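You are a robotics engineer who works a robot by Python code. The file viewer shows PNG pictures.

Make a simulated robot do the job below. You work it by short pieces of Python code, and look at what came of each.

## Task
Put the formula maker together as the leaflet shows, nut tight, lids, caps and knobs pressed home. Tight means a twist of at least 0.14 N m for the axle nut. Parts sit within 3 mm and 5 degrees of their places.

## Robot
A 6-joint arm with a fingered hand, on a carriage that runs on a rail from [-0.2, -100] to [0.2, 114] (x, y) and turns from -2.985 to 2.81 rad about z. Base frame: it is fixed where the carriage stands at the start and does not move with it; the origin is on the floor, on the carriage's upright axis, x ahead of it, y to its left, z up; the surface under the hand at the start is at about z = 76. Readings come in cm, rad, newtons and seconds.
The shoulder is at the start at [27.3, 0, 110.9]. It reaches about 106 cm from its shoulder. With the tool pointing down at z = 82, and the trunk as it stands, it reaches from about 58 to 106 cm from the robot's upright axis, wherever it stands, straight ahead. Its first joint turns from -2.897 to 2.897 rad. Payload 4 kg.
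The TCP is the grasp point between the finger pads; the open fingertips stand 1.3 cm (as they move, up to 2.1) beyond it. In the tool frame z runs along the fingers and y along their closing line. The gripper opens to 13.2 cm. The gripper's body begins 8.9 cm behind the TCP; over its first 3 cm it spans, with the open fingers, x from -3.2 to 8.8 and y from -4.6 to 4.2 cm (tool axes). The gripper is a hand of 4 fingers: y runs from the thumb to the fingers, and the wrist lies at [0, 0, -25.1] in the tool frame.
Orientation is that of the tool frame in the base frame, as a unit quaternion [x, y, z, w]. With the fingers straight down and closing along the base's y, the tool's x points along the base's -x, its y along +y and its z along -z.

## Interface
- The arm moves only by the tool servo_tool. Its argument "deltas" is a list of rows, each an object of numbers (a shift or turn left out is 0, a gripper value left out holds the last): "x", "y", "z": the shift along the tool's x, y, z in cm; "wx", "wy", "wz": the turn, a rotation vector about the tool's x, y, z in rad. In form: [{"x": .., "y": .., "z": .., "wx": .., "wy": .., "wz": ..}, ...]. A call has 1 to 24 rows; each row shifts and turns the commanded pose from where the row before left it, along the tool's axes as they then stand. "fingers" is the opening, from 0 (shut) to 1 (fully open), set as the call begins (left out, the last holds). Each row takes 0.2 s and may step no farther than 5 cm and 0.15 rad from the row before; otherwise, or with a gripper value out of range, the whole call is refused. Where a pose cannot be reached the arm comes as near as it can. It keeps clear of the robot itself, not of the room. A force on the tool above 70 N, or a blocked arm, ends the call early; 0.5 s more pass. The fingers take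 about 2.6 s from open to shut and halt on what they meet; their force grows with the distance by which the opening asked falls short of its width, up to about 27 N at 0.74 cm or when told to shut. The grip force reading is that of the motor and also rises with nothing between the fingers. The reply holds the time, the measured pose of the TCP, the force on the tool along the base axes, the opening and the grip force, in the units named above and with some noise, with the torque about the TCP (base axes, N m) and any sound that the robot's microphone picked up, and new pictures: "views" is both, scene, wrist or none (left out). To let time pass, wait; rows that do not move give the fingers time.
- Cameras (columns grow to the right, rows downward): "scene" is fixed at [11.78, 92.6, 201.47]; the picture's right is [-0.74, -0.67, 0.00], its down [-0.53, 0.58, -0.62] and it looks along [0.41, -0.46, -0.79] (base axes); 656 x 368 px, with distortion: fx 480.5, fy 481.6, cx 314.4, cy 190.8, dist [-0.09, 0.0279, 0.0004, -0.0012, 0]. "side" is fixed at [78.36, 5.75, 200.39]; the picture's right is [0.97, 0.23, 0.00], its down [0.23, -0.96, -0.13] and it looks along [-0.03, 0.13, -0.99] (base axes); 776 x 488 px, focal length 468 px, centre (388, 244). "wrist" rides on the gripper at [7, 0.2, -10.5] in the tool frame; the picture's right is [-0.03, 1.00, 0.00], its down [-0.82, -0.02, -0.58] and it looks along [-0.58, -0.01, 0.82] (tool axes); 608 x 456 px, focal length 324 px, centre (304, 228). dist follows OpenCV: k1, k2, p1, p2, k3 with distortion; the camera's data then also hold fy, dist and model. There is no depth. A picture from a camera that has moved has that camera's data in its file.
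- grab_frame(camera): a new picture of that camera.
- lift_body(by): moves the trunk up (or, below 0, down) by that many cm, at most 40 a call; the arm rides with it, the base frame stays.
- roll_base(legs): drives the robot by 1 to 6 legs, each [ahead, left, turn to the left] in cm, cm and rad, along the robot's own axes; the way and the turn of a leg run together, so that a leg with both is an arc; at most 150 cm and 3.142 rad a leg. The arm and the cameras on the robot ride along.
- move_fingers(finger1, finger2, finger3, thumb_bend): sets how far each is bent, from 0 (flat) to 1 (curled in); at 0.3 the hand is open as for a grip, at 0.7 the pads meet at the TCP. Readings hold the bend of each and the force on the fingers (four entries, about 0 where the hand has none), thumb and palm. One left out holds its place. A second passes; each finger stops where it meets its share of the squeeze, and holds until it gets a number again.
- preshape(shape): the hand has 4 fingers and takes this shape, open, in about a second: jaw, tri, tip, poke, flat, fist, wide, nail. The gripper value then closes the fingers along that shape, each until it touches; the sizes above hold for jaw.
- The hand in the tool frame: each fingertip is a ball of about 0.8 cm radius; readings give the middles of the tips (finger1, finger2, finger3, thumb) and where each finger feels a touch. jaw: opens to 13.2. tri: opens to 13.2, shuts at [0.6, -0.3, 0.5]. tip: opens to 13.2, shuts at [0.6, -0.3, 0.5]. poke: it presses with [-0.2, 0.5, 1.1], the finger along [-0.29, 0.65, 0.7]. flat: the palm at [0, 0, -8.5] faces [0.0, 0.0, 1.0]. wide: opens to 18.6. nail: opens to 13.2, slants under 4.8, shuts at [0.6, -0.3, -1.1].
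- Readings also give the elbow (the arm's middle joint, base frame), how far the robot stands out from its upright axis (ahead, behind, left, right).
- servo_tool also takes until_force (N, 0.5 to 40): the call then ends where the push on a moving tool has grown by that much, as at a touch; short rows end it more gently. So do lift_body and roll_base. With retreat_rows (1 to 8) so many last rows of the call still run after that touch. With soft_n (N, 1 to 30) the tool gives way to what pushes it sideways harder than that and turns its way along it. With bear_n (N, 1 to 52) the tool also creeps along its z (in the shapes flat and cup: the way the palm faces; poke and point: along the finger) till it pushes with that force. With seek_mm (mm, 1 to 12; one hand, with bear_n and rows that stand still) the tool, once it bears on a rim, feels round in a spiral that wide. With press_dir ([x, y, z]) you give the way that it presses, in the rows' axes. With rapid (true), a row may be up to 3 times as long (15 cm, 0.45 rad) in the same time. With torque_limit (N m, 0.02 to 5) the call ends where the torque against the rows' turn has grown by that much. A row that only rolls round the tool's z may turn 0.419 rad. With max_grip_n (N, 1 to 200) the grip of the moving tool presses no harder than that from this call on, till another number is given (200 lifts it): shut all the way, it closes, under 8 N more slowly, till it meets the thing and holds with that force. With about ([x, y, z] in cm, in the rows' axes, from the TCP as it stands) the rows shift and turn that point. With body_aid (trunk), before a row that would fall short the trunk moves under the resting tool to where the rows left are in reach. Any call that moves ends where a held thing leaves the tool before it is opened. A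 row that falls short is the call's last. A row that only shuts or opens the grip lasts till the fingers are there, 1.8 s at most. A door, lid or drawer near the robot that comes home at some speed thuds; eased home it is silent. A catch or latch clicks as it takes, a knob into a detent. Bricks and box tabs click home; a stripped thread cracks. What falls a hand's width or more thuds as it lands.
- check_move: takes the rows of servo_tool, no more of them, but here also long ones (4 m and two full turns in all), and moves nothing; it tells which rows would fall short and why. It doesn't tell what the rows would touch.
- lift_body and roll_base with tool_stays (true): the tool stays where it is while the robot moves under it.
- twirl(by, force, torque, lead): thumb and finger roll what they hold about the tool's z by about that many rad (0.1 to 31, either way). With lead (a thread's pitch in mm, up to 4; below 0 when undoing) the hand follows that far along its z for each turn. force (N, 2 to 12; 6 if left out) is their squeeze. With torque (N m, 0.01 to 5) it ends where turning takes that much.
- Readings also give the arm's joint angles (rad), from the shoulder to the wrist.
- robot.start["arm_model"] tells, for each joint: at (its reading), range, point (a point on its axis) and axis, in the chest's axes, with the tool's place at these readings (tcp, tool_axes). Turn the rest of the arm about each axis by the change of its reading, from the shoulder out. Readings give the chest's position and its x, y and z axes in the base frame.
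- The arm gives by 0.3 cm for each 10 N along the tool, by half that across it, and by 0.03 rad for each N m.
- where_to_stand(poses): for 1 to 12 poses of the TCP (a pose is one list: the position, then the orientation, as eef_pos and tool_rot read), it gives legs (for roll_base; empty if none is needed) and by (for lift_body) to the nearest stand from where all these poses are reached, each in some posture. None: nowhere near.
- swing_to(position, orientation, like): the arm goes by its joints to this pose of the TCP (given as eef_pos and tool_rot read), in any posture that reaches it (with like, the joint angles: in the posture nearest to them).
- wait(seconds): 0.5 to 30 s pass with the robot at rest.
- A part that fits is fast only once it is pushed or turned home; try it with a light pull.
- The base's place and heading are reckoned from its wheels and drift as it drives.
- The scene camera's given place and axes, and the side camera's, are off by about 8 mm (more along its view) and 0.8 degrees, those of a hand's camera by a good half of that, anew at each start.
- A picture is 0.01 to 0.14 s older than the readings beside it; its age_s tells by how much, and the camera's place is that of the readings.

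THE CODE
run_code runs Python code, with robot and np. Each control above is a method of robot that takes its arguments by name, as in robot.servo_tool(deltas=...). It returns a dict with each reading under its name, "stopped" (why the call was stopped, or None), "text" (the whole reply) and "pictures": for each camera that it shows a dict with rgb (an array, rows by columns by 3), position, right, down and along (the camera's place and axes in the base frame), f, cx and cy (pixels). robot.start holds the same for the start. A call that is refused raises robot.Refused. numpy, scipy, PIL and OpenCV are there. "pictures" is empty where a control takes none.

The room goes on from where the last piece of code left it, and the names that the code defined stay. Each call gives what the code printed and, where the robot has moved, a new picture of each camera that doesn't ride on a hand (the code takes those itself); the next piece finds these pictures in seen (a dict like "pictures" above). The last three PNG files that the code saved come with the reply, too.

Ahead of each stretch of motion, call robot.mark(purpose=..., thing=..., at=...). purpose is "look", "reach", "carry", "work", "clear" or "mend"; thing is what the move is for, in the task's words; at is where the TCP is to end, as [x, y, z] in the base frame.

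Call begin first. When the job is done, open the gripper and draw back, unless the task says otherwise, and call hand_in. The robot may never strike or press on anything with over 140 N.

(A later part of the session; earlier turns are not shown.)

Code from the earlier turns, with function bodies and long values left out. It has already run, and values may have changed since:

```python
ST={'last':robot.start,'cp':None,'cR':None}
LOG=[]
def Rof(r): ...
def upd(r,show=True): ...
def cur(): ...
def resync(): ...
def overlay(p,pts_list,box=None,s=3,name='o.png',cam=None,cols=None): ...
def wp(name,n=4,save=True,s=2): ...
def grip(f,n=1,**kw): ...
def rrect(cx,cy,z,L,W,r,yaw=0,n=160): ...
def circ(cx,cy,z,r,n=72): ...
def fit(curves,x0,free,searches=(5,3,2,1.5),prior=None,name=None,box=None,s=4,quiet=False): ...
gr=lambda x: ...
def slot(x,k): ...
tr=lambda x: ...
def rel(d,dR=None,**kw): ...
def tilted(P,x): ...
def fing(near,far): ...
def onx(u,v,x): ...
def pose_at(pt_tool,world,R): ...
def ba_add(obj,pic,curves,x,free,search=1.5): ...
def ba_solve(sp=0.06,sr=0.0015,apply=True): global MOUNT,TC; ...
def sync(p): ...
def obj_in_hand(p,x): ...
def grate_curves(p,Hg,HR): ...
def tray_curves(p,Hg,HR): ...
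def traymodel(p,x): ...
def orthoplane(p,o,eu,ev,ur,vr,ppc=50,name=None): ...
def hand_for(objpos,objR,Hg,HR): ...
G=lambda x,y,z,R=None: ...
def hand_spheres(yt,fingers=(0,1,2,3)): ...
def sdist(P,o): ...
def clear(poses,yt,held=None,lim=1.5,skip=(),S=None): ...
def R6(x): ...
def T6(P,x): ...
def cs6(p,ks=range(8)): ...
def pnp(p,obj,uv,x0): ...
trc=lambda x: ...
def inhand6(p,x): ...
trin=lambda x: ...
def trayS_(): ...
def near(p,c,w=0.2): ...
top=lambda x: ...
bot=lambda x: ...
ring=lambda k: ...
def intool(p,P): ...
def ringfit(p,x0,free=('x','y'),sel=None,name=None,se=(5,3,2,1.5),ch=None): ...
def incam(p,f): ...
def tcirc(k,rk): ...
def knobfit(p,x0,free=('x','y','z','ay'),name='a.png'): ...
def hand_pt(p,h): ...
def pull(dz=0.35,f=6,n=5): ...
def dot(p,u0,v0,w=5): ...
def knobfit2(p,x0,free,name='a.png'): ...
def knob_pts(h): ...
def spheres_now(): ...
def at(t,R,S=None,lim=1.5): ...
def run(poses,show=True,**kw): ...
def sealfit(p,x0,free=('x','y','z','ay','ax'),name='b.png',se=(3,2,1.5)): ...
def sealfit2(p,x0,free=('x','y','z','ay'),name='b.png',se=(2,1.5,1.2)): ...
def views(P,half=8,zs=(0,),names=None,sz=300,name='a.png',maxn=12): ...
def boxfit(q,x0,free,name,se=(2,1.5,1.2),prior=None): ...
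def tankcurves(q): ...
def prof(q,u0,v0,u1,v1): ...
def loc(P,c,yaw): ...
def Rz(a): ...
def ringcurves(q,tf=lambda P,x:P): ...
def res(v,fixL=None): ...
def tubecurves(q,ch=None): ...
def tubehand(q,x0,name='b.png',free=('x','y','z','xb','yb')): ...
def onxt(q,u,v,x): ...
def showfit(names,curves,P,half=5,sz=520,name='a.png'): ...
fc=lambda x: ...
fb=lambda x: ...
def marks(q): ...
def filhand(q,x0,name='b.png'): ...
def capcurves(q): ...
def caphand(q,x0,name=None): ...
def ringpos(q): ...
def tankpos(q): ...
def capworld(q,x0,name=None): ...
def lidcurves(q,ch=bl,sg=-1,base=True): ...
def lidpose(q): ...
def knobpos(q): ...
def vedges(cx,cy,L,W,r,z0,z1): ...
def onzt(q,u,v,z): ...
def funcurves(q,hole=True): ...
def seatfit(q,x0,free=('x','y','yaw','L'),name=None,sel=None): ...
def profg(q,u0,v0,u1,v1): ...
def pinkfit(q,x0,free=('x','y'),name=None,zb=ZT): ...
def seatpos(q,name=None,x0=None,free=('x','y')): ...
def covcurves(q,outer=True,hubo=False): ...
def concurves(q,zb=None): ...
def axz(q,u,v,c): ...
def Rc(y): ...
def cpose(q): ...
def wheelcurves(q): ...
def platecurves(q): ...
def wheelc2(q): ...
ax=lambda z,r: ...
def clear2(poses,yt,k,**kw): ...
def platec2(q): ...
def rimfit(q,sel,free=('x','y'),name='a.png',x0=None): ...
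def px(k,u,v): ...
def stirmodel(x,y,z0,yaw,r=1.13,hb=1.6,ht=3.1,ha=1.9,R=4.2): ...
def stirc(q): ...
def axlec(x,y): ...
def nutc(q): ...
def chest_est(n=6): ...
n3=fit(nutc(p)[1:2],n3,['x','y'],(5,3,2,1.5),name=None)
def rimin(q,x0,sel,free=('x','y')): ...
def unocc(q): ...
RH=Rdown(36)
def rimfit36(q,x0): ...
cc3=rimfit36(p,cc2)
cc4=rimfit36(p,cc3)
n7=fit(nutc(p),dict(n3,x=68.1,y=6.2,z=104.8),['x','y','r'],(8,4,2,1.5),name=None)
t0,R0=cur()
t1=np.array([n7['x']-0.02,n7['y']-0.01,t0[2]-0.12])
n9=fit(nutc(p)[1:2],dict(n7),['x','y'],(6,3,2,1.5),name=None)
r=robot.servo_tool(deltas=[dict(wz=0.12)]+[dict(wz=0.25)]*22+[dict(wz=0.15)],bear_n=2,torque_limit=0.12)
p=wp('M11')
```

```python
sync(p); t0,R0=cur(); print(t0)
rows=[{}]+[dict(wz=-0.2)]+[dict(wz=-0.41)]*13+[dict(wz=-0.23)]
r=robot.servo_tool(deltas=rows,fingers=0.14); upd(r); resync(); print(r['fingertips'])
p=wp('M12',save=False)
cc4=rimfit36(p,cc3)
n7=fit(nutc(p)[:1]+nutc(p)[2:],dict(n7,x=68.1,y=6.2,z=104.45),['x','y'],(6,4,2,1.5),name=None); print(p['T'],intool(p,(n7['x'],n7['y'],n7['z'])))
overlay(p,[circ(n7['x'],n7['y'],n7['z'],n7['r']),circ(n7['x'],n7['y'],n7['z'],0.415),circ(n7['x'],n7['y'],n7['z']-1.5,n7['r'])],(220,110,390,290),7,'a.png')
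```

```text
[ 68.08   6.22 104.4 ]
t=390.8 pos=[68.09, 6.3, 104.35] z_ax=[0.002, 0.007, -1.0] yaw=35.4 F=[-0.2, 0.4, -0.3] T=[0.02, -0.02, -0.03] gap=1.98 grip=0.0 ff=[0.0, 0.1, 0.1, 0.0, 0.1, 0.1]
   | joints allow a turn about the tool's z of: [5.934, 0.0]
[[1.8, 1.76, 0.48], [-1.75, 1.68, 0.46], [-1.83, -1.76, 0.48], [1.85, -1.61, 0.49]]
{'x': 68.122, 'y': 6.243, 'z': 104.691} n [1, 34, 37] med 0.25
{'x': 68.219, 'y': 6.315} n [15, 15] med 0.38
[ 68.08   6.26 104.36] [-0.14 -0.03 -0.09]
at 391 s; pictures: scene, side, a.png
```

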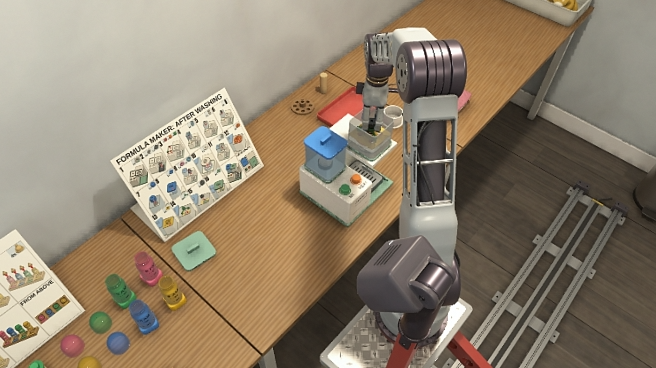

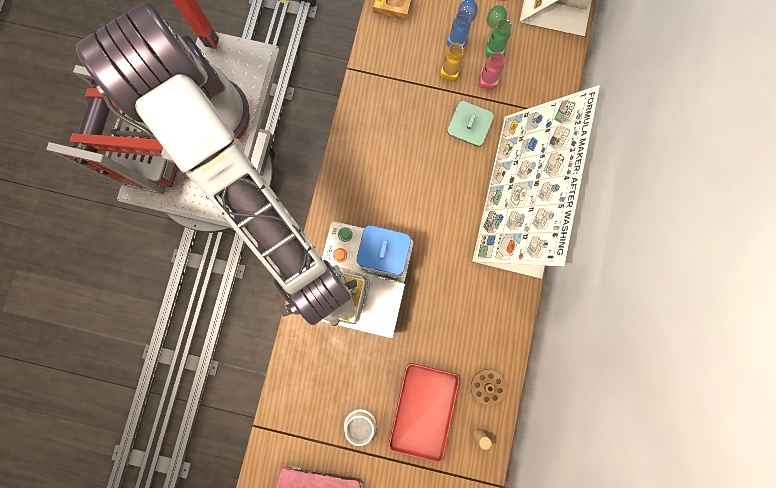

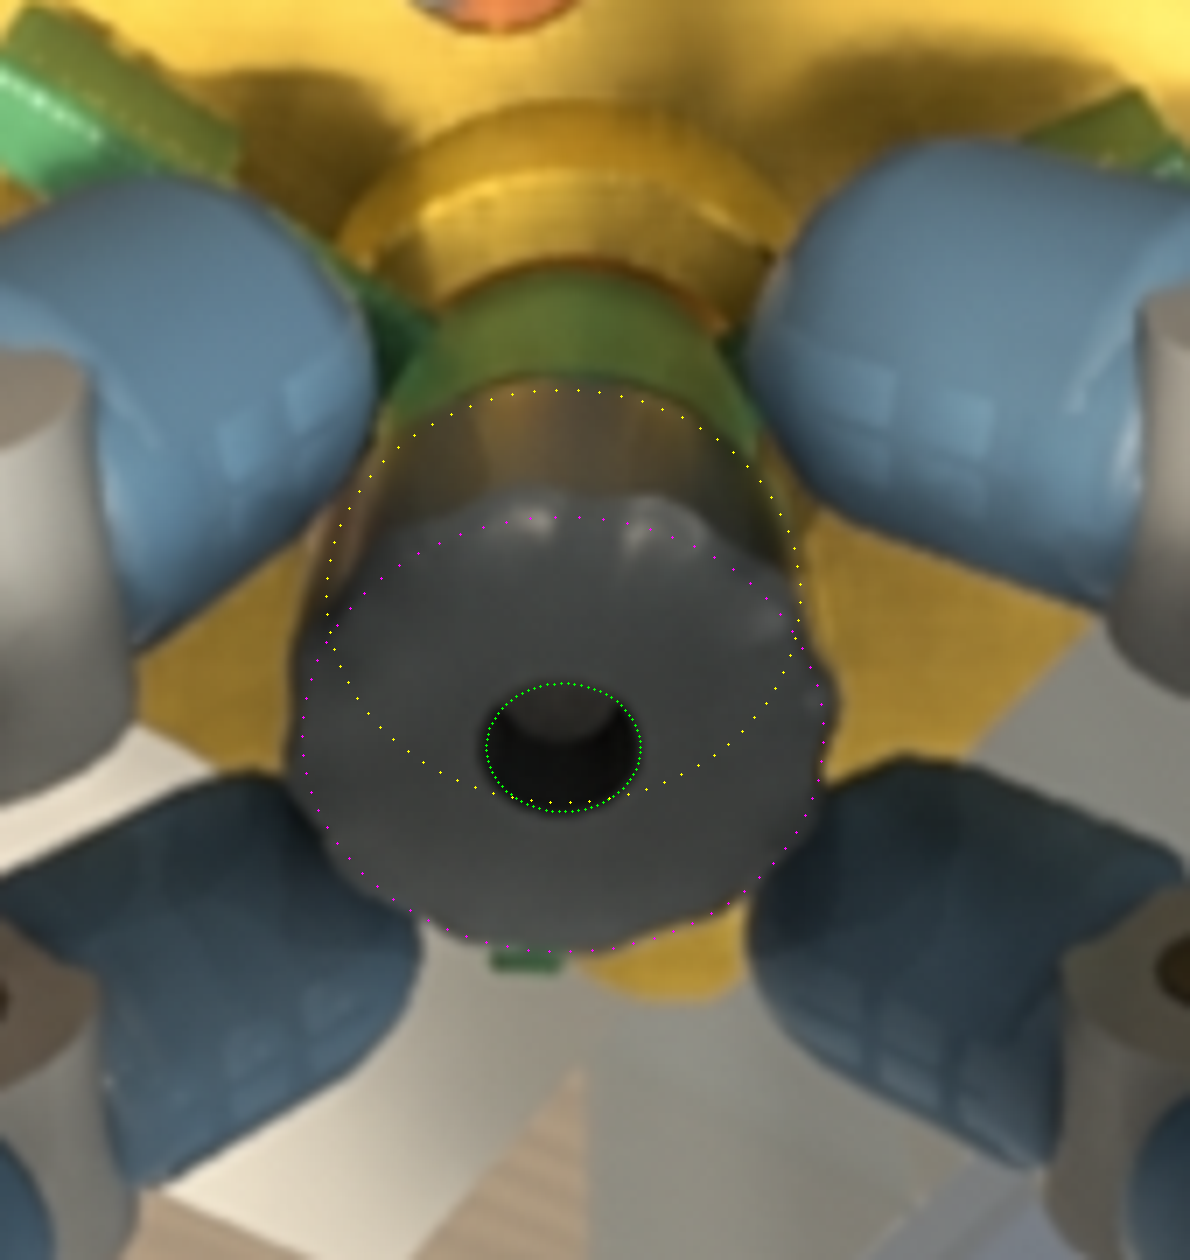

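```python
r=robot.servo_tool(deltas=[{}]*7,fingers=0.0,max_grip_n=6); upd(r); print(r['fingertips'])
assert min(np.array(r['finger forces'])[[0,1,2,4]])>1.5
r=robot.servo_tool(deltas=[dict(wz=0.12)]+[dict(wz=0.245)]*22+[dict(wz=0.2)],bear_n=2,torque_limit=0.10); upd(r); resync(); print(r['text'][:700])
p=wp('M13')
```

```text
t=393.0 pos=[68.05, 6.29, 104.39] z_ax=[0.004, 0.008, -1.0] yaw=35.4 F=[-0.2, -0.5, 1.4] T=[-0.03, -0.01, -0.01] gap=0.57 grip=4.4 ff=[4.1, 2.9, 3.8, 0.0, 2.9, 0.0]
   | mean force: [0.06, -0.02, 0.15] | touch: [[1.3, 0.83, 0.43], [-1.25, 0.48, 0.48], [-1.27, -0.54, 0.54], [1.25, -0.74, 0.56]] | joints allow a turn about the tool's z of: [5.934, 0.0]
[[1.86, 1.02, 0.53], [-1.82, 0.97, 0.47], [-1.71, -0.66, 0.46], [1.9, -1.09, 0.56]]
t=398.3 pos=[68.07, 6.28, 104.04] z_ax=[0.003, 0.007, -1.0] yaw=67.8 F=[-0.4, 0.8, 2.8] T=[-0.04, 0.0, 0.01] gap=0.27 grip=5.5 ff=[8.9, 5.9, 8.6, 0.0, 5.8, 0.0]
   | touch: [[1.39, 0.73, 0.51], [-1.43, 0.56, 0.56], [-1.39, -0.36, 0.48], [1.42, -0.69, 0.53]] | joints allow a turn about the tool's z of: [0.175, -5.76]
clock: 398.3
eef_pos: [68.07, 6.28, 104.04]
tool_rot: [-0.558, 0.83, 0.002, 0.003]
contact_force: [-0.4, 0.8, 2.8]
ft_torque: [-0.04, 0.0, 0.01]
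finger_gap: 0.27
grip_force: 5.5
shape: tip
bend: [0.7, 0.7, 0.71, 0.68]
finger forces: [8.9, 5.9, 8.6, 0.0, 5.8, 0.0]
fingertips: [[1.83, 0.89, 0.55], [-1.77, 0.68, 0.51], [-1.82, -0.62, 0.46], [1.88, -0.95, 0.5]]
touch: [[1.39, 0.73, 0.51], [-1.43, 0.56, 0.56], [-1.39, -0.36, 0.48], [1.42, -0.69, 0.53]]
joint angles: [0.721, 0.429, 0.0, 1.759, 0.007, 0.956, 2.8]
elbow: [42.97, 27.82, 147.66]
joints allow a turn about the tool's z of: [0.175, -5.76]
trunk travel left (down, up): [-42.5, 20.3]
robot x, y, heading: [0.18, 41.75, -0.003]
stands out: [
at 398 s; pictures: scene, side, M13.png
```

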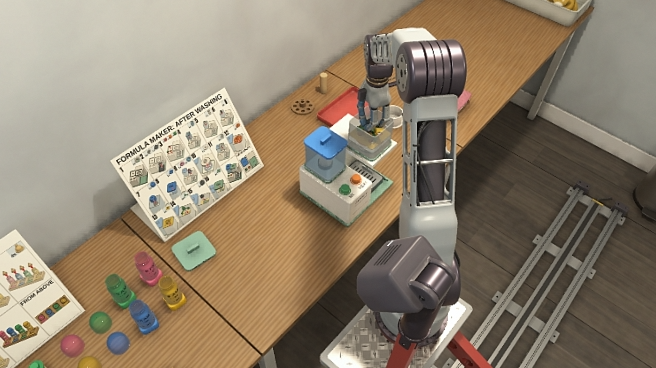

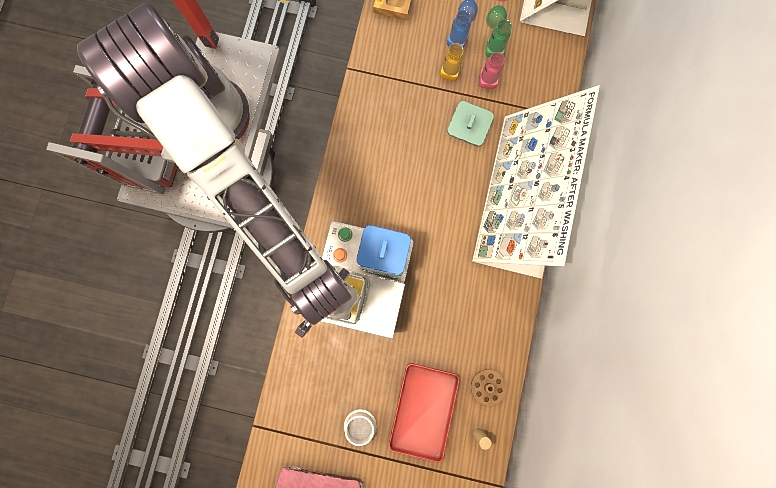

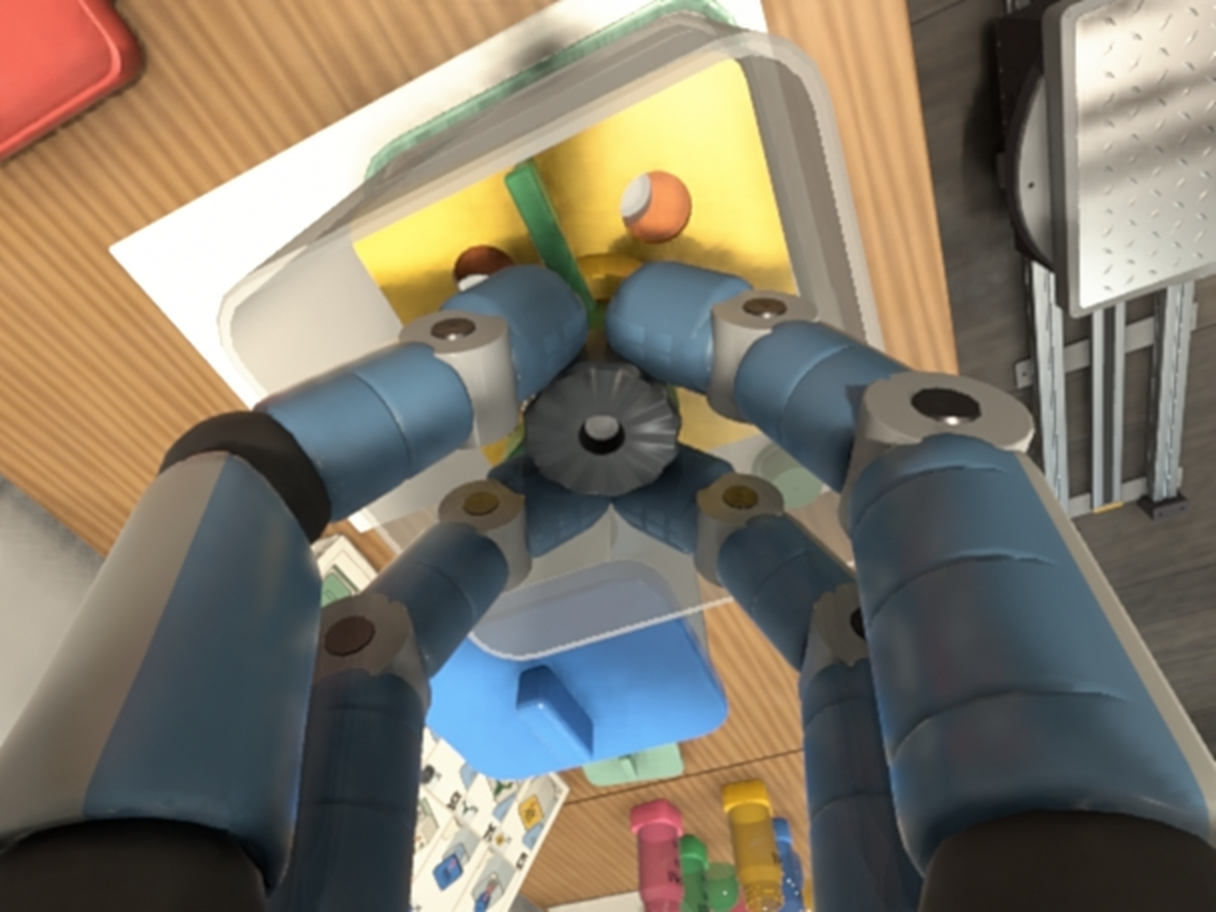

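```python
sync(p); t0,R0=cur()
rows=[{}]+[dict(z=-0.45)]+[dict(wz=-0.25)]+[dict(wz=-0.41)]*13+[dict(wz=-0.12)]+[dict(z=0.3)]
try:
    r=robot.servo_tool(deltas=rows,fingers=0.135)
except robot.Refused as e: print('refused',e); raise
upd(r); resync(); print(r['fingertips'])
p=wp('M14',save=False)
cc4=rimfit36(p,cc3)
n7=fit(nutc(p)[:1]+nutc(p)[2:],dict(n7,x=cc4['x'],y=cc4['y'],z=104.35,r=1.44),['z'],(6,4,2,1.5),name=None); print(p['T'],intool(p,(n7['x'],n7['y'],n7['z'])))
overlay(p,[circ(n7['x'],n7['y'],n7['z'],n7['r']),circ(n7['x'],n7['y'],n7['z'],0.415),circ(n7['x'],n7['y'],n7['z']-1.5,n7['r'])],(220,110,390,290),7,'a.png')
```

```text
t=402.9 pos=[67.93, 6.28, 104.19] z_ax=[-0.004, 0.005, -1.0] yaw=34.9 F=[0.2, -0.3, -0.3] T=[-0.01, 0.0, -0.02] gap=1.72 grip=0.0 ff=[0.0, 0.1, 0.0, 0.0, 0.1, 0.1]
   | joints allow a turn about the tool's z of: [5.76, 0.0]
[[1.79, 1.81, 0.57], [-1.82, 1.71, 0.54], [-1.8, -1.71, 0.59], [1.84, -1.69, 0.4]]
{'x': 68.097, 'y': 6.265, 'z': 104.667} n [0, 33, 31] med 0.14
{'z': 104.385} n [16, 11] med 0.56
[ 67.98   6.32 104.21] [-0.06 -0.11 -0.18]
at 403 s; pictures: scene, side, a.png
```

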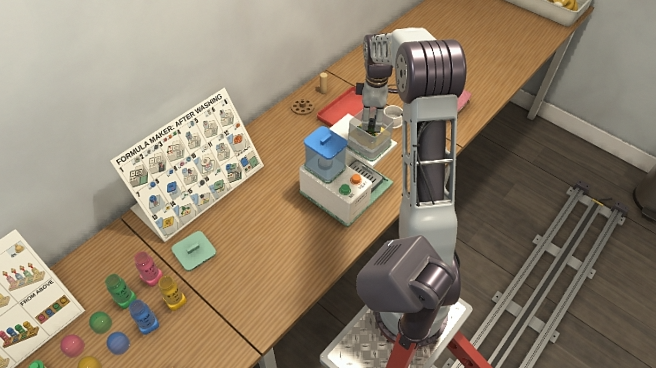

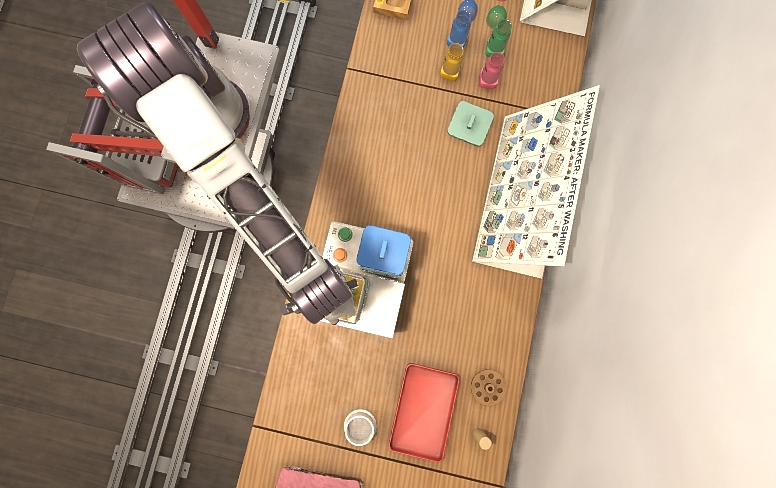

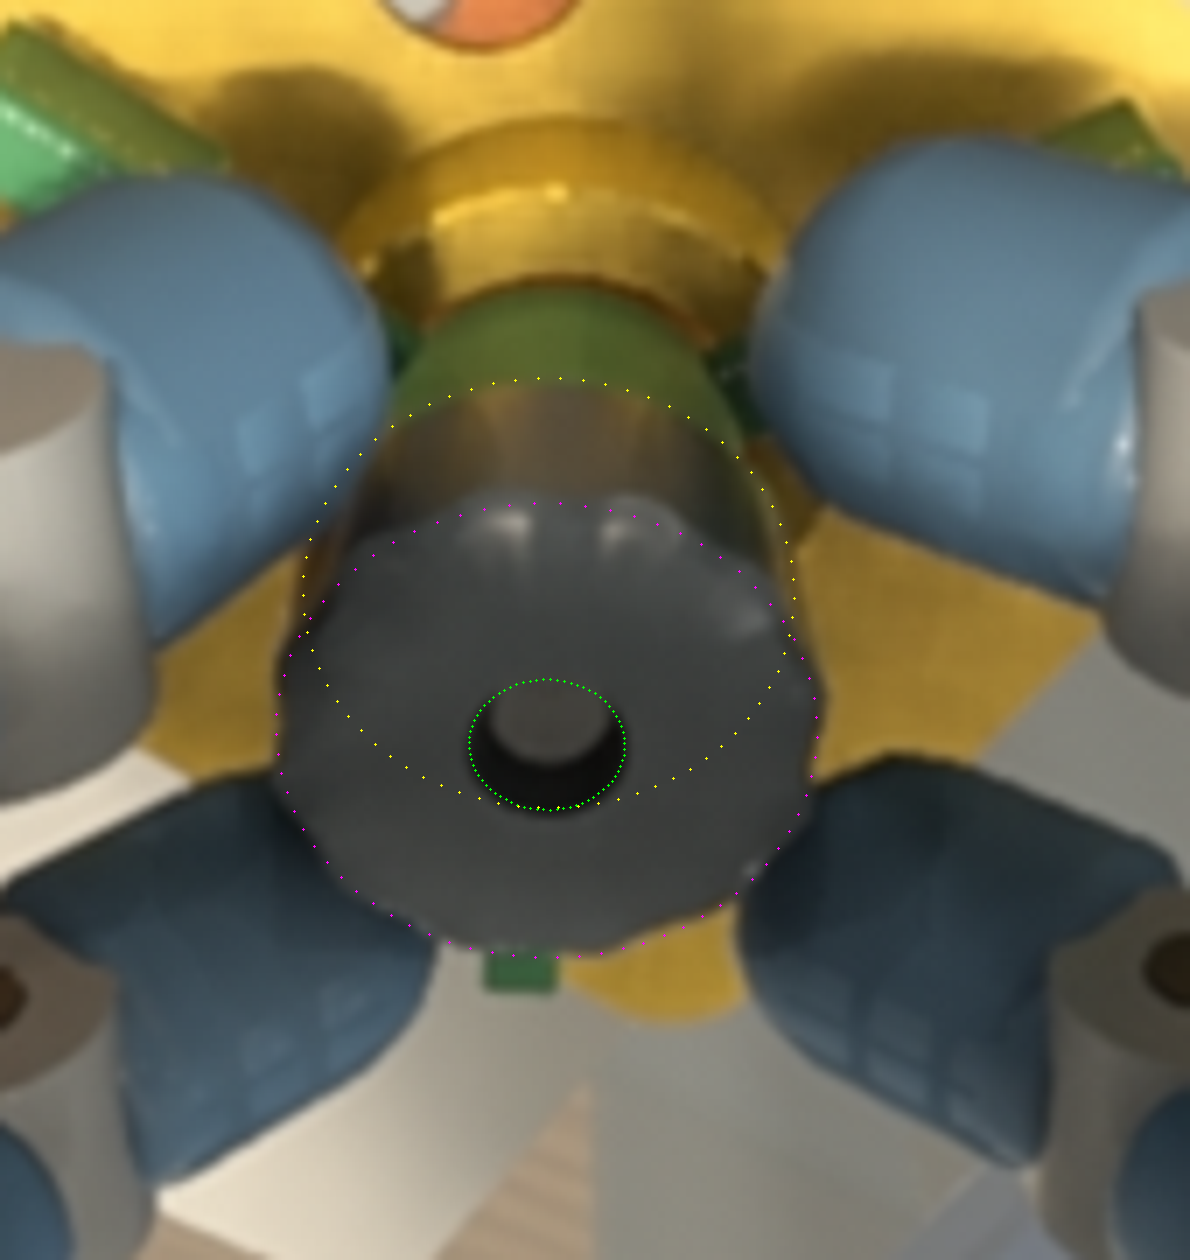

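```python
r=robot.servo_tool(deltas=[dict(x=-0.03,y=-0.08)]+[{}]*6,fingers=0.0,max_grip_n=6.5); upd(r); print(r['fingertips'])
assert min(np.array(r['finger forces'])[[0,1,2,4]])>1.5
r=robot.servo_tool(deltas=[dict(wz=0.12)]+[dict(wz=0.2)]*23,bear_n=3,torque_limit=0.10); upd(r); resync(); print(r['text'][:900])
p=wp('M15')
```

```text
t=405.2 pos=[68.07, 6.21, 104.27] z_ax=[-0.003, 0.001, -1.0] yaw=34.8 F=[-0.5, 1.3, -0.4] T=[0.01, 0.01, 0.0] gap=0.4 grip=5.8 ff=[6.3, 4.4, 4.9, 0.1, 4.3, 0.0]
   | mean force: [-0.34, -0.02, 0.03] | touch: [[1.23, 0.87, 0.54], [-1.3, 0.55, 0.5], [-1.31, -0.49, 0.5], [1.47, -0.74, 0.54]] | joints allow a turn about the tool's z of: [5.76, 0.0]
[[1.8, 0.99, 0.53], [-1.75, 0.86, 0.55], [-1.86, -0.7, 0.48], [1.92, -1.01, 0.57]]
t=410.4 pos=[68.09, 6.14, 104.06] z_ax=[0.0, 0.004, -1.0] yaw=124.1 F=[-2.9, 1.1, 1.2] T=[-0.01, 0.0, 0.03] gap=0.39 grip=6.7 ff=[9.7, 7.8, 10.4, 0.0, 6.2, 0.0]
   | touch: [[1.3, 0.67, 0.47], [-1.48, 0.51, 0.34], [-1.47, -0.35, 0.54], [1.4, -0.68, 0.47]] | joints allow a turn about the tool's z of: [1.047, -4.712]
clock: 410.4
eef_pos: [68.09, 6.14, 104.06]
tool_rot: [0.883, -0.469, -0.001, -0.002]
contact_force: [-2.9, 1.1, 1.2]
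ft_torque: [-0.01, 0.0, 0.03]
finger_gap: 0.39
grip_force: 6.7
shape: tip
bend: [0.7, 0.71, 0.71, 0.68]
finger forces: [9.7, 7.8, 10.4, 0.0, 6.2, 0.0]
fingertips: [[1.82, 0.94, 0.53], [-1.77, 0.66, 0.47], [-1.79, -0.62, 0.46], [1.92, -1.01, 0.57]]
touch: [[1.3, 0.67, 0.47], [-1.48, 0.51, 0.34], [-1.47, -0.35, 0.54], [1.4, -0.68, 0.47]]
joint angles: [0.719, 0.429, 0.0, 1.763, 0.003, 0.951, 1.824]
elbow: [43.37, 27.84, 147.9]
joints allow a turn about the tool's z of: [1.047, -4.712]
trunk travel left (down, up): [-42.5, 20.3]
robot x, y, heading: [0.18, 41.75, -0.003]
stands out: [74.3, 30.0, 95.0, 165.0]
chest position: [27.22, 41.95, 110.88]
chest axes: [[1.0, -0.0011, 0.0001], [0.0011, 1.0, -0.0001], [-0.0001, 0.0001, 1.0]]
at 410 s; pictures: scene, side, M15.png
```

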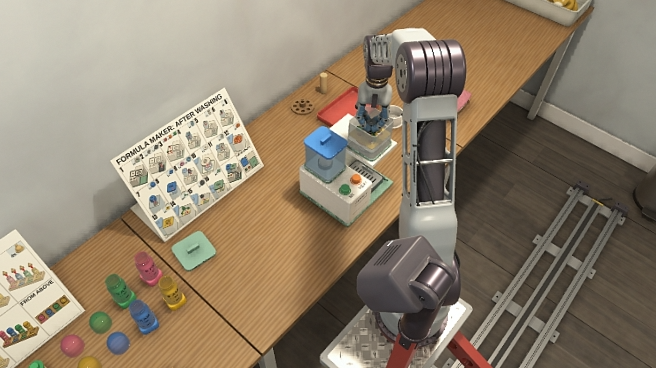

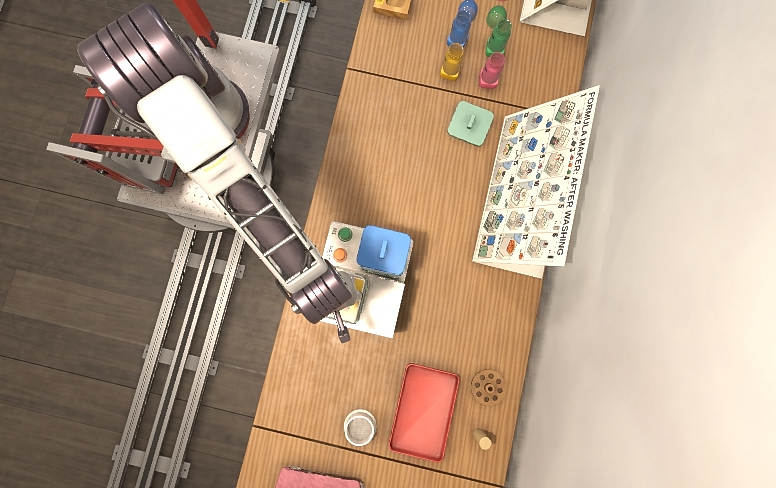

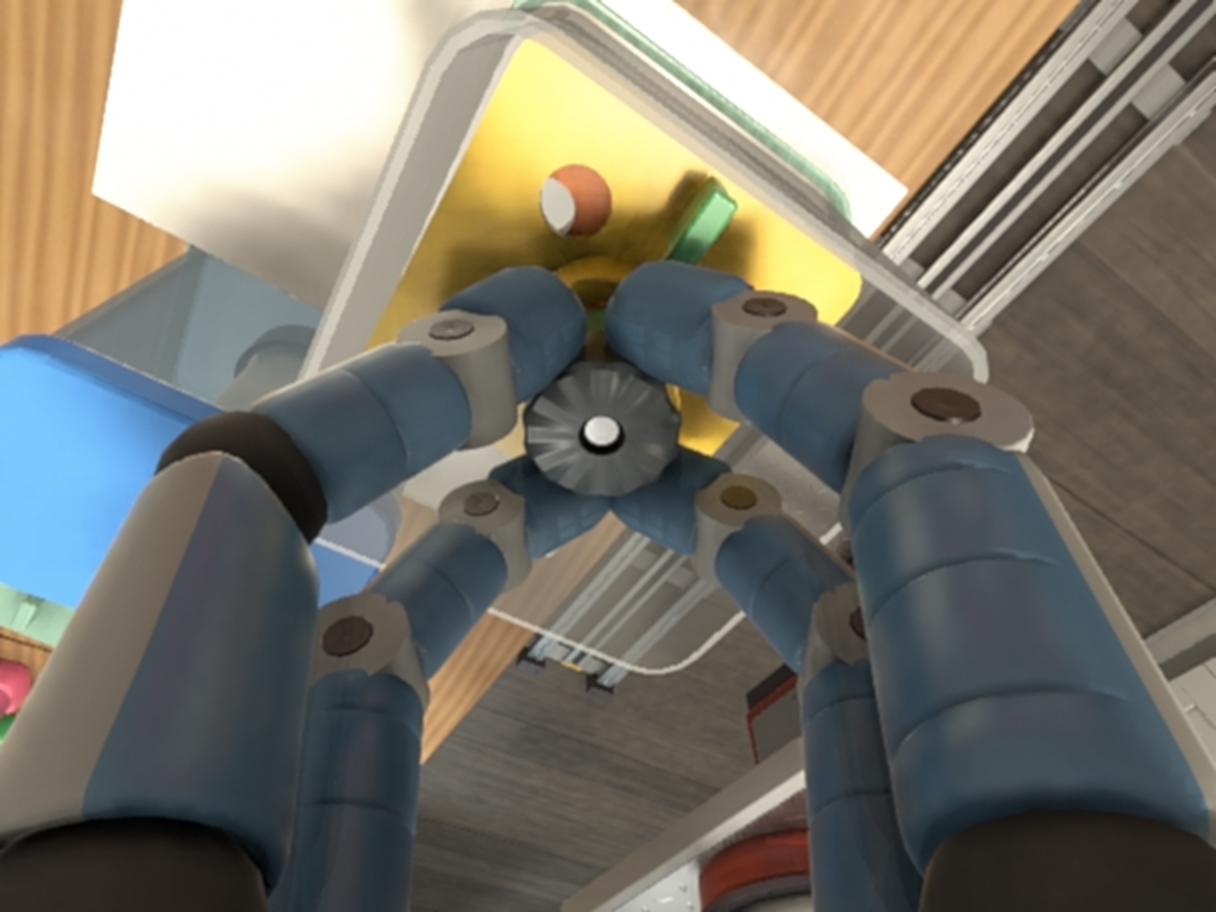

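```python
R0=Rof(ST['last']); d=R0.T@np.array([-0.06,0.02,0])
r=robot.servo_tool(deltas=[dict(x=float(d[0]),y=float(d[1]),wz=0.12)]+[dict(wz=0.15)]*6,bear_n=3,torque_limit=0.10); upd(r); resync(); print(r['text'][:400])
p=wp('M16',save=False); overlay(p,[],(220,110,390,290),6,'a.png')
```

```text
t=412.3 pos=[68.02, 6.24, 103.93] z_ax=[0.001, 0.003, -1.0] yaw=65.8 F=[0.2, 0.1, 2.2] T=[0.0, 0.0, 0.0] gap=0.39 grip=6.7 ff=[10.1, 7.3, 10.1, 0.1, 6.9, 0.0]
   | touch: [[1.32, 0.69, 0.48], [-1.4, 0.62, 0.4], [-1.36, -0.47, 0.48], [1.39, -0.67, 0.5]] | joints allow a turn about the tool's z of: [0.175, -5.76]
clock: 412.3
eef_pos: [68.02, 6.24, 103.93]
tool_rot: [-0.543, 0.84, 0.001, 0.001]
contact_force: [0.2, 0.1, 2.2]
ft_torque: [0.0, 0.0, 0.0]
finger_gap: 0.39
grip_force: 6.7
shape: tip
bend: [0.7, 0.71, 0.71, 0.68]
finger forces: [10.1, 7.3, 10.1, 0.1, 6.9, 0.0]
fingertips: [[1.82, 0.94, 0.53], [-1.77, 0.66, 0.47], [-1.79, -0.62, 0.46], [1.92, -1.01, 0.57]]
touch: [[1.32, 0.69, 0.48], [-1.4, 0.62,
at 412 s; pictures: scene, side, a.png
```

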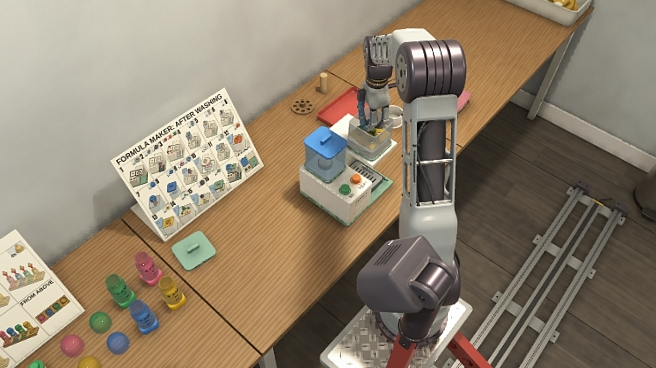

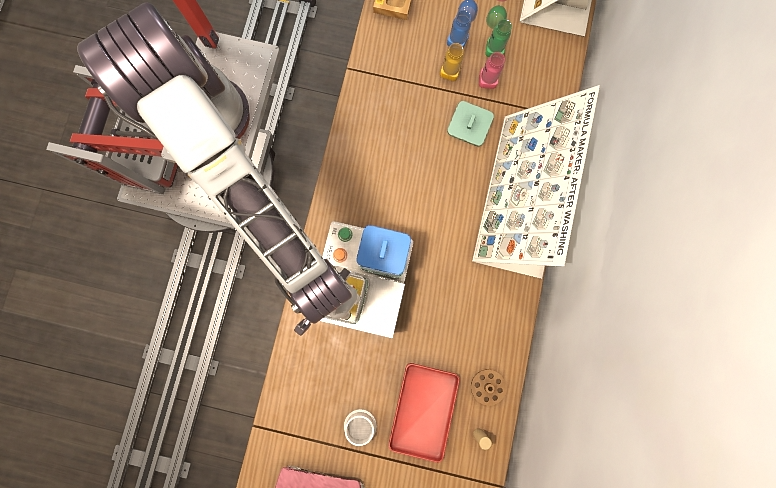

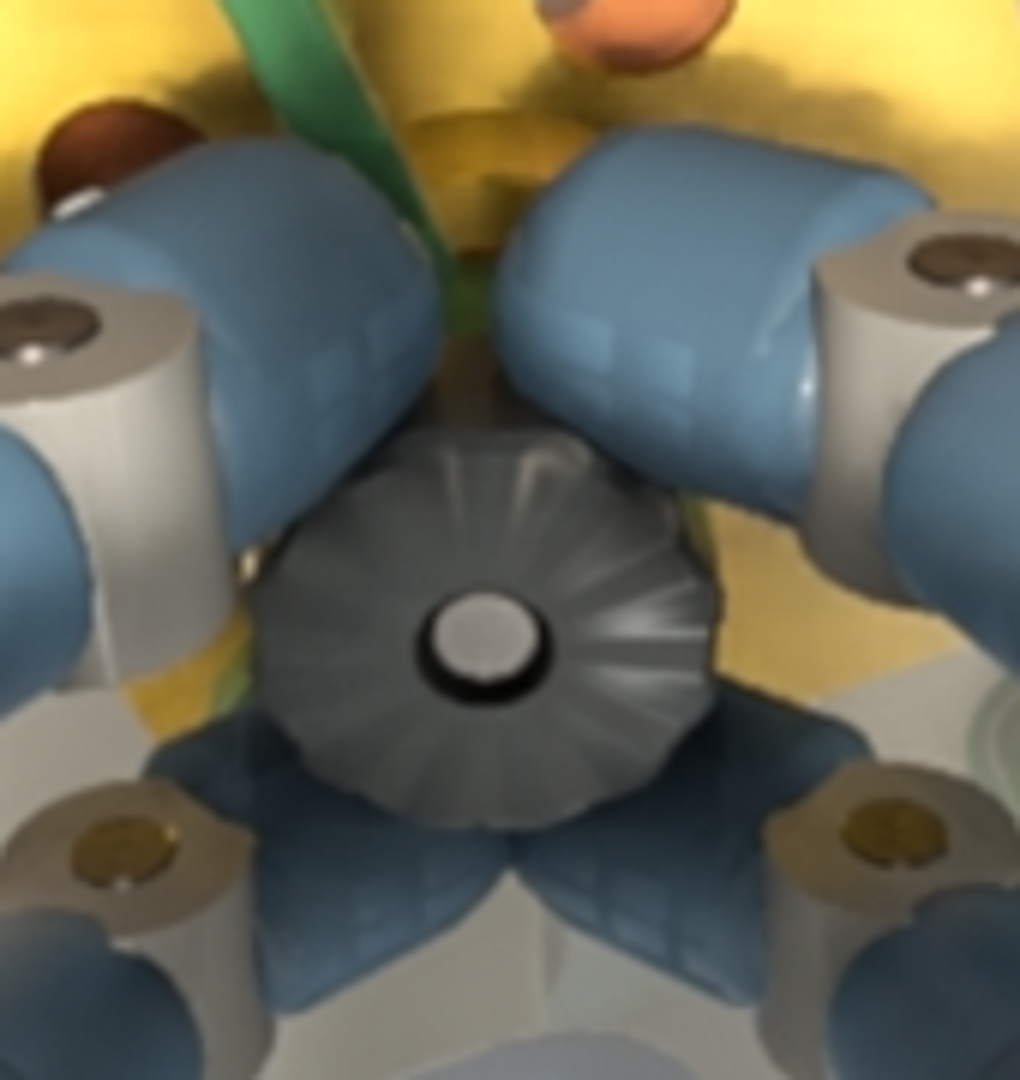

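```python
sync(p)
rows=[{}]+[dict(z=-0.55)]+[dict(wz=-0.25)]+[dict(wz=-0.41)]*13+[dict(wz=-0.12)]+[dict(z=0.4)]
r=robot.servo_tool(deltas=rows,fingers=0.135); upd(r); resync(); print(r['fingertips'])
p=wp('M17',save=False)
cc4=rimfit36(p,cc3)
n7=fit(nutc(p)[:1]+nutc(p)[2:],dict(n7,x=cc4['x'],y=cc4['y'],z=104.2,r=1.44),['z'],(6,4,2,1.5),name=None); h=intool(p,(n7['x'],n7['y'],n7['z'])); print(p['T'],h)
overlay(p,[circ(n7['x'],n7['y'],n7['z'],n7['r']),circ(n7['x'],n7['y'],n7['z'],0.415),circ(n7['x'],n7['y'],n7['z']-1.5,n7['r'])],(220,110,390,290),7,'a.png')
```

```text
t=416.9 pos=[68.0, 6.37, 103.92] z_ax=[-0.002, 0.006, -1.0] yaw=32.5 F=[-0.4, -1.0, 0.1] T=[0.01, 0.0, 0.01] gap=1.91 grip=0.1 ff=[0.0, 0.0, 0.0, 0.0, 0.0, 0.0]
   | joints allow a turn about the tool's z of: [5.76, 0.0]
[[1.79, 1.75, 0.52], [-1.86, 1.72, 0.48], [-1.78, -1.68, 0.47], [1.91, -1.7, 0.56]]
{'x': 68.16, 'y': 6.297, 'z': 104.667} n [1, 31, 35] med 0.16
{'z': 104.176} n [14, 9] med 0.56
[ 68.     6.28 103.96] [-0.14 -0.07 -0.22]
at 417 s; pictures: scene, side, a.png
```

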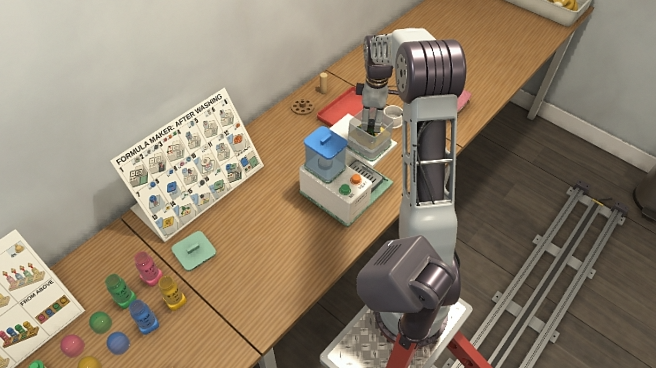

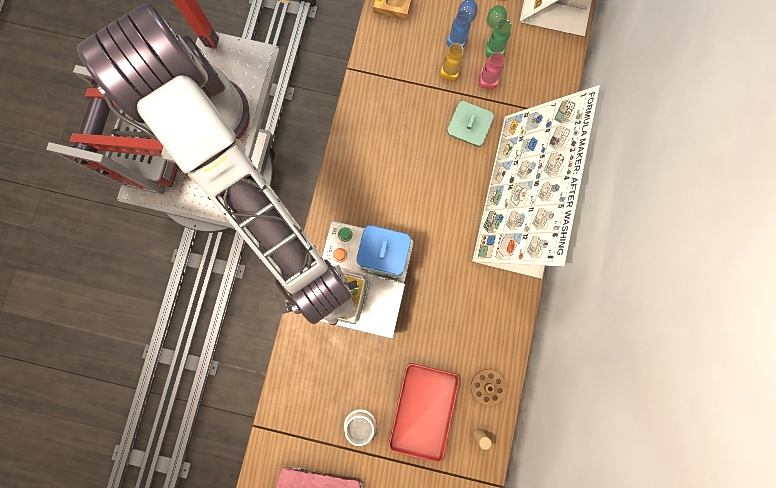

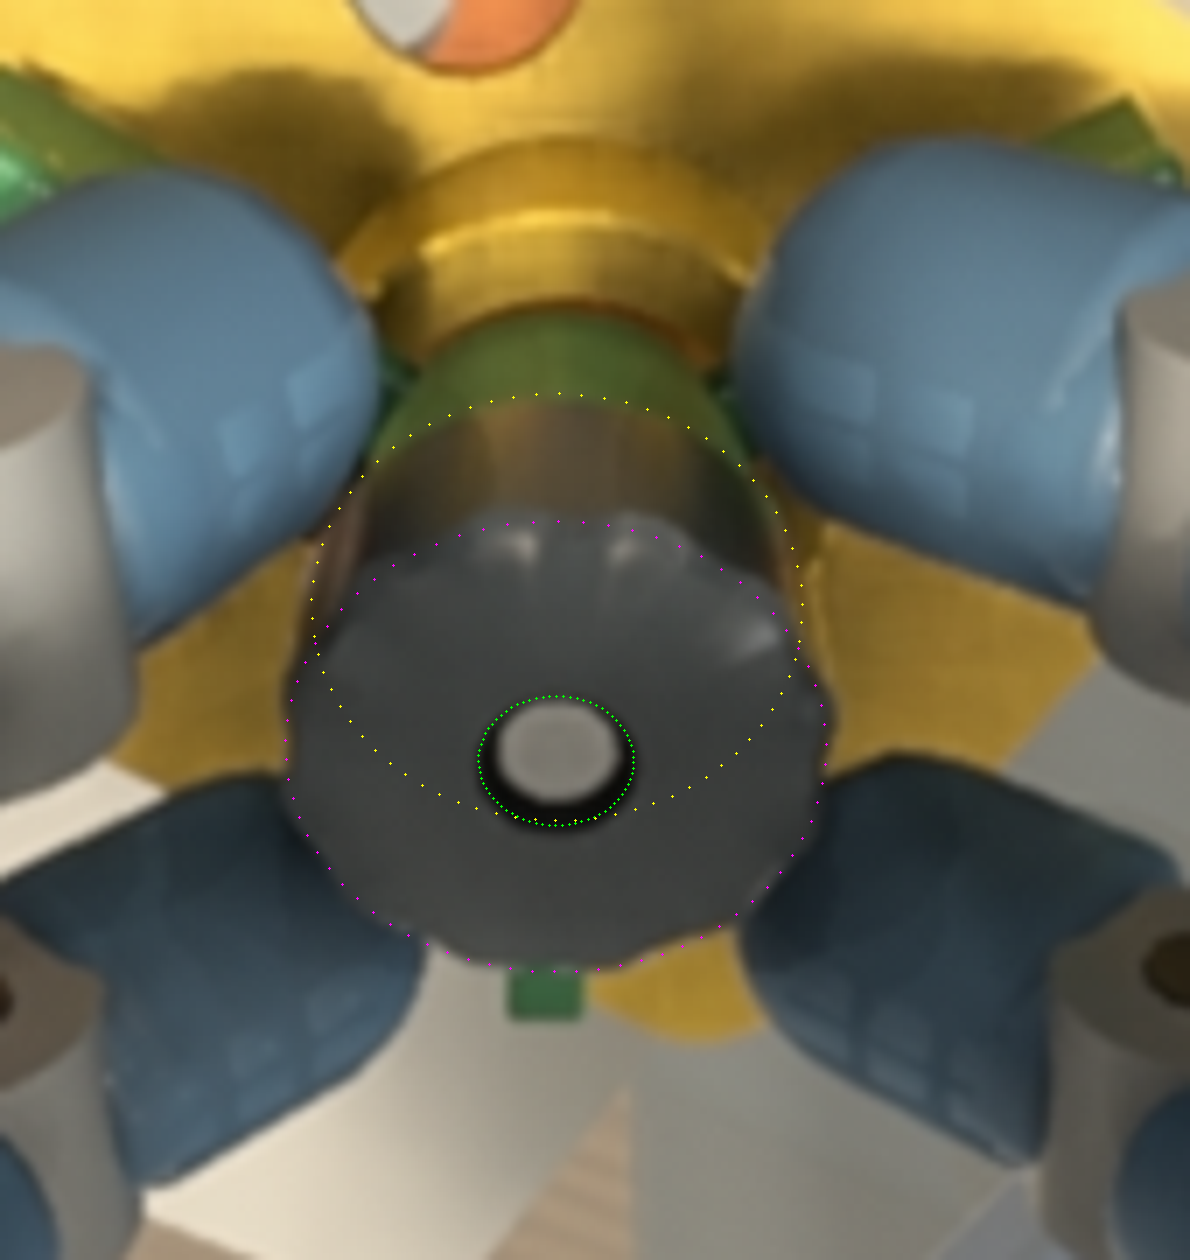

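```python
r=robot.servo_tool(deltas=[dict(x=-0.09,y=-0.05)]+[{}]*6,fingers=0.0,max_grip_n=6.5); upd(r); print(r['fingertips'])
assert min(np.array(r['finger forces'])[[0,1,2,4]])>1.5
r=robot.servo_tool(deltas=[dict(wz=0.1)]+[dict(wz=0.17)]*23,bear_n=3,torque_limit=0.10); upd(r); resync(); print(r['text'][:900])
p=wp('M18')
```

```text
t=418.5 pos=[68.14, 6.31, 103.81] z_ax=[-0.002, 0.006, -1.0] yaw=32.5 F=[0.1, -0.4, -0.6] T=[-0.01, 0.02, 0.04] gap=0.74 grip=4.6 ff=[5.1, 4.3, 3.9, 0.0, 3.4, 0.1]
   | mean force: [0.03, 0.25, 0.2] | touch: [[1.38, 0.8, 0.54], [-1.32, 0.36, 0.51], [-1.37, -0.38, 0.44], [1.48, -0.75, 0.37]] | joints allow a turn about the tool's z of: [5.76, 0.0]
[[1.83, 1.14, 0.48], [-1.8, 0.7, 0.46], [-1.78, -0.74, 0.39], [1.9, -1.21, 0.41]]
t=421.2 pos=[68.18, 6.19, 103.71] z_ax=[0.004, 0.003, -1.0] yaw=-57.6 F=[0.4, -0.4, 0.2] T=[0.0, 0.02, 0.05] gap=0.52 grip=6.4 ff=[10.5, 6.3, 10.9, 0.0, 7.3, 0.1] STOP:stopped in row 11: the torque grew by the amount asked; the commanded pose is now the measured one
   | touch: [[1.38, 0.44, 0.37], [-1.26, 0.29, 0.39], [-1.23, -0.46, 0.12], [1.4, -0.81, 0.41]] | joints allow a turn about the tool's z of: [4.189, -1.571] | stopped in row 11: the torque grew by the amount asked; the commanded pose is now the measured one
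clock: 421.2
eef_pos: [68.18, 6.19, 103.71]
tool_rot: [0.482, 0.876, 0.002, 0.001]
contact_force: [0.4, -0.4, 0.2]
ft_torque: [0.0, 0.02, 0.05]
finger_gap: 0.52
grip_force: 6.4
shape: tip
bend: [0.71, 0.72, 0.72, 0.68]
finger forces: [10.5, 6.3, 10.9, 0.0, 7.3, 0.1]
fingertips: [[1.75, 0.67, 0.28], [-1.74, 0.45, 0.42], [-1.82, -0.42, 0.29], [1.93, -0.94, 0.34]]
touch: [[1.38, 0.44, 0.37], [-1.26, 0.29, 0.39], [-1.23, -0.46, 0.12], [1.4, -0.81, 0.41]]
joint angles: [0.719, 0.435, 0.0, 1.765, 0.005, 0.942, -1.29]
elbow: [43.5, 27.8, 147.82]
joints allow a turn about the tool's z of: [4.189, -1.571]
trunk travel left (down, up): [-42.5, 20.3]
robot x, y, heading: [0.18, 41.75, -0.003]
stands out: [74.3, 30.0, 95.0, 165.0]
chest position: [27.23, 41.94, 110.87]
chest axes: [[1.0, -0.0012, 0.0], [0.0012, 1.0, 0.0], [0.0, 0.0, 1.0]]
stopped in row 11: the torque grew by the amount asked; the c
at 421 s; pictures: scene, side, M18.png
```

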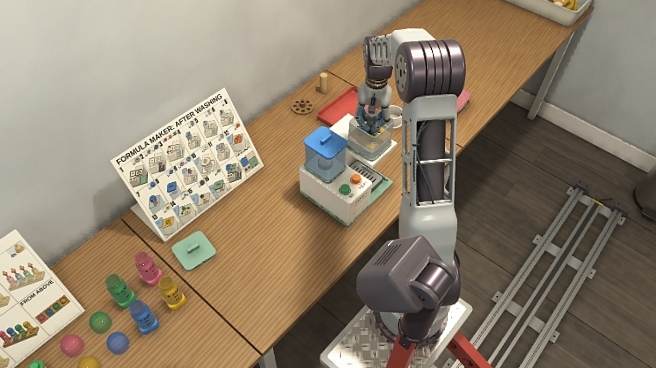

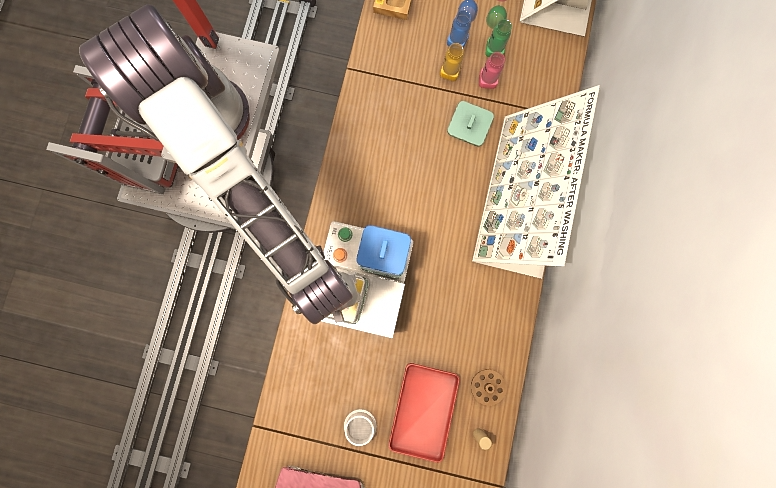

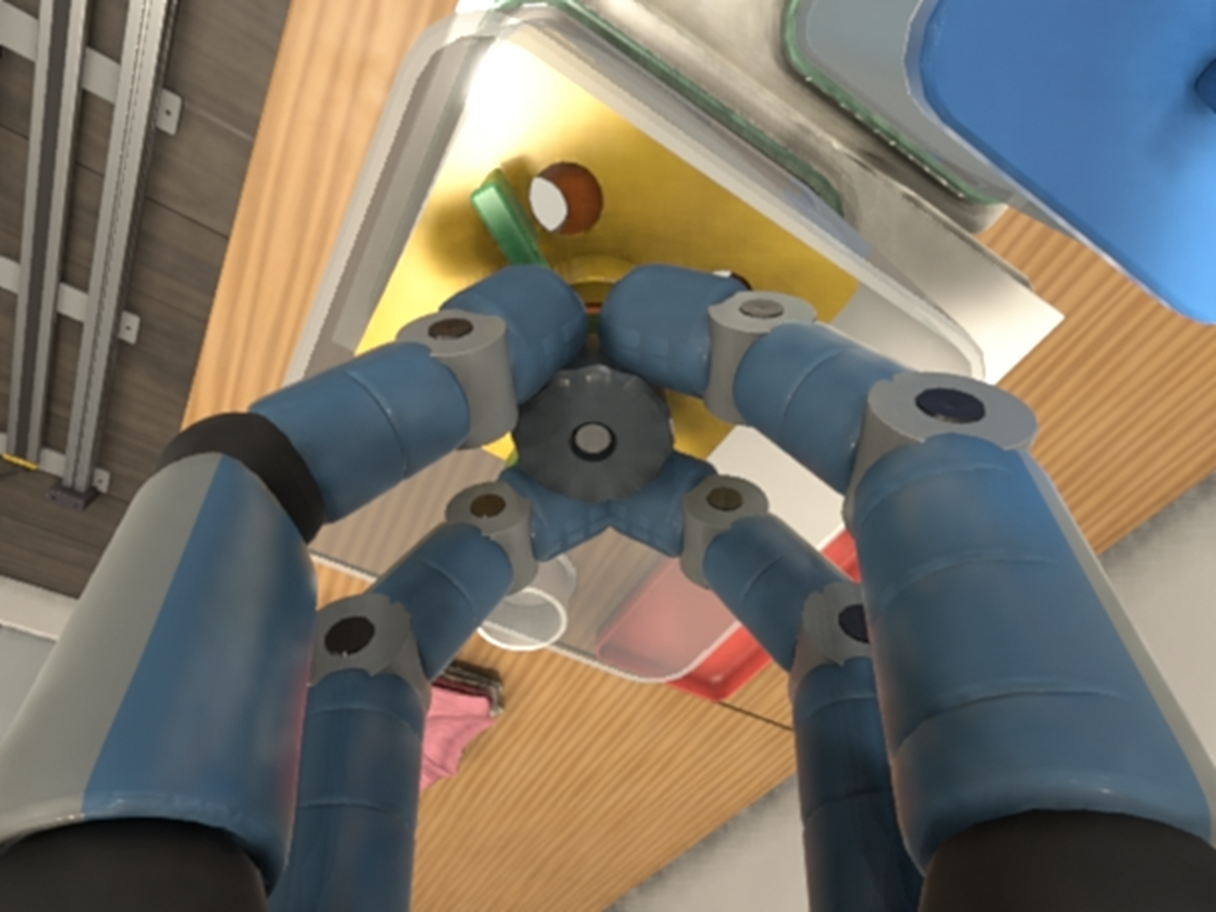

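```python
g=robot.grab_frame(camera='wrist'); print([k for k in g.keys()])
Tz=[l['ft_torque'] for l in LOG[-70:] if 'ft_torque' in l and max(l['finger forces'])<1]
print(np.mean(Tz,0),np.std(Tz,0),len(Tz))
if 'ft_torque' in g:
    v=[robot.grab_frame(camera='wrist')['ft_torque'] for i in range(12)]; print(np.mean(v,0),np.std(v,0))
```

```text
['stopped', 'text', 'taken', 'pictures']
[-0.   -0.    0.01] [0.02 0.02 0.02] 28
at 421 s; pictures: none, as the robot has not moved
```

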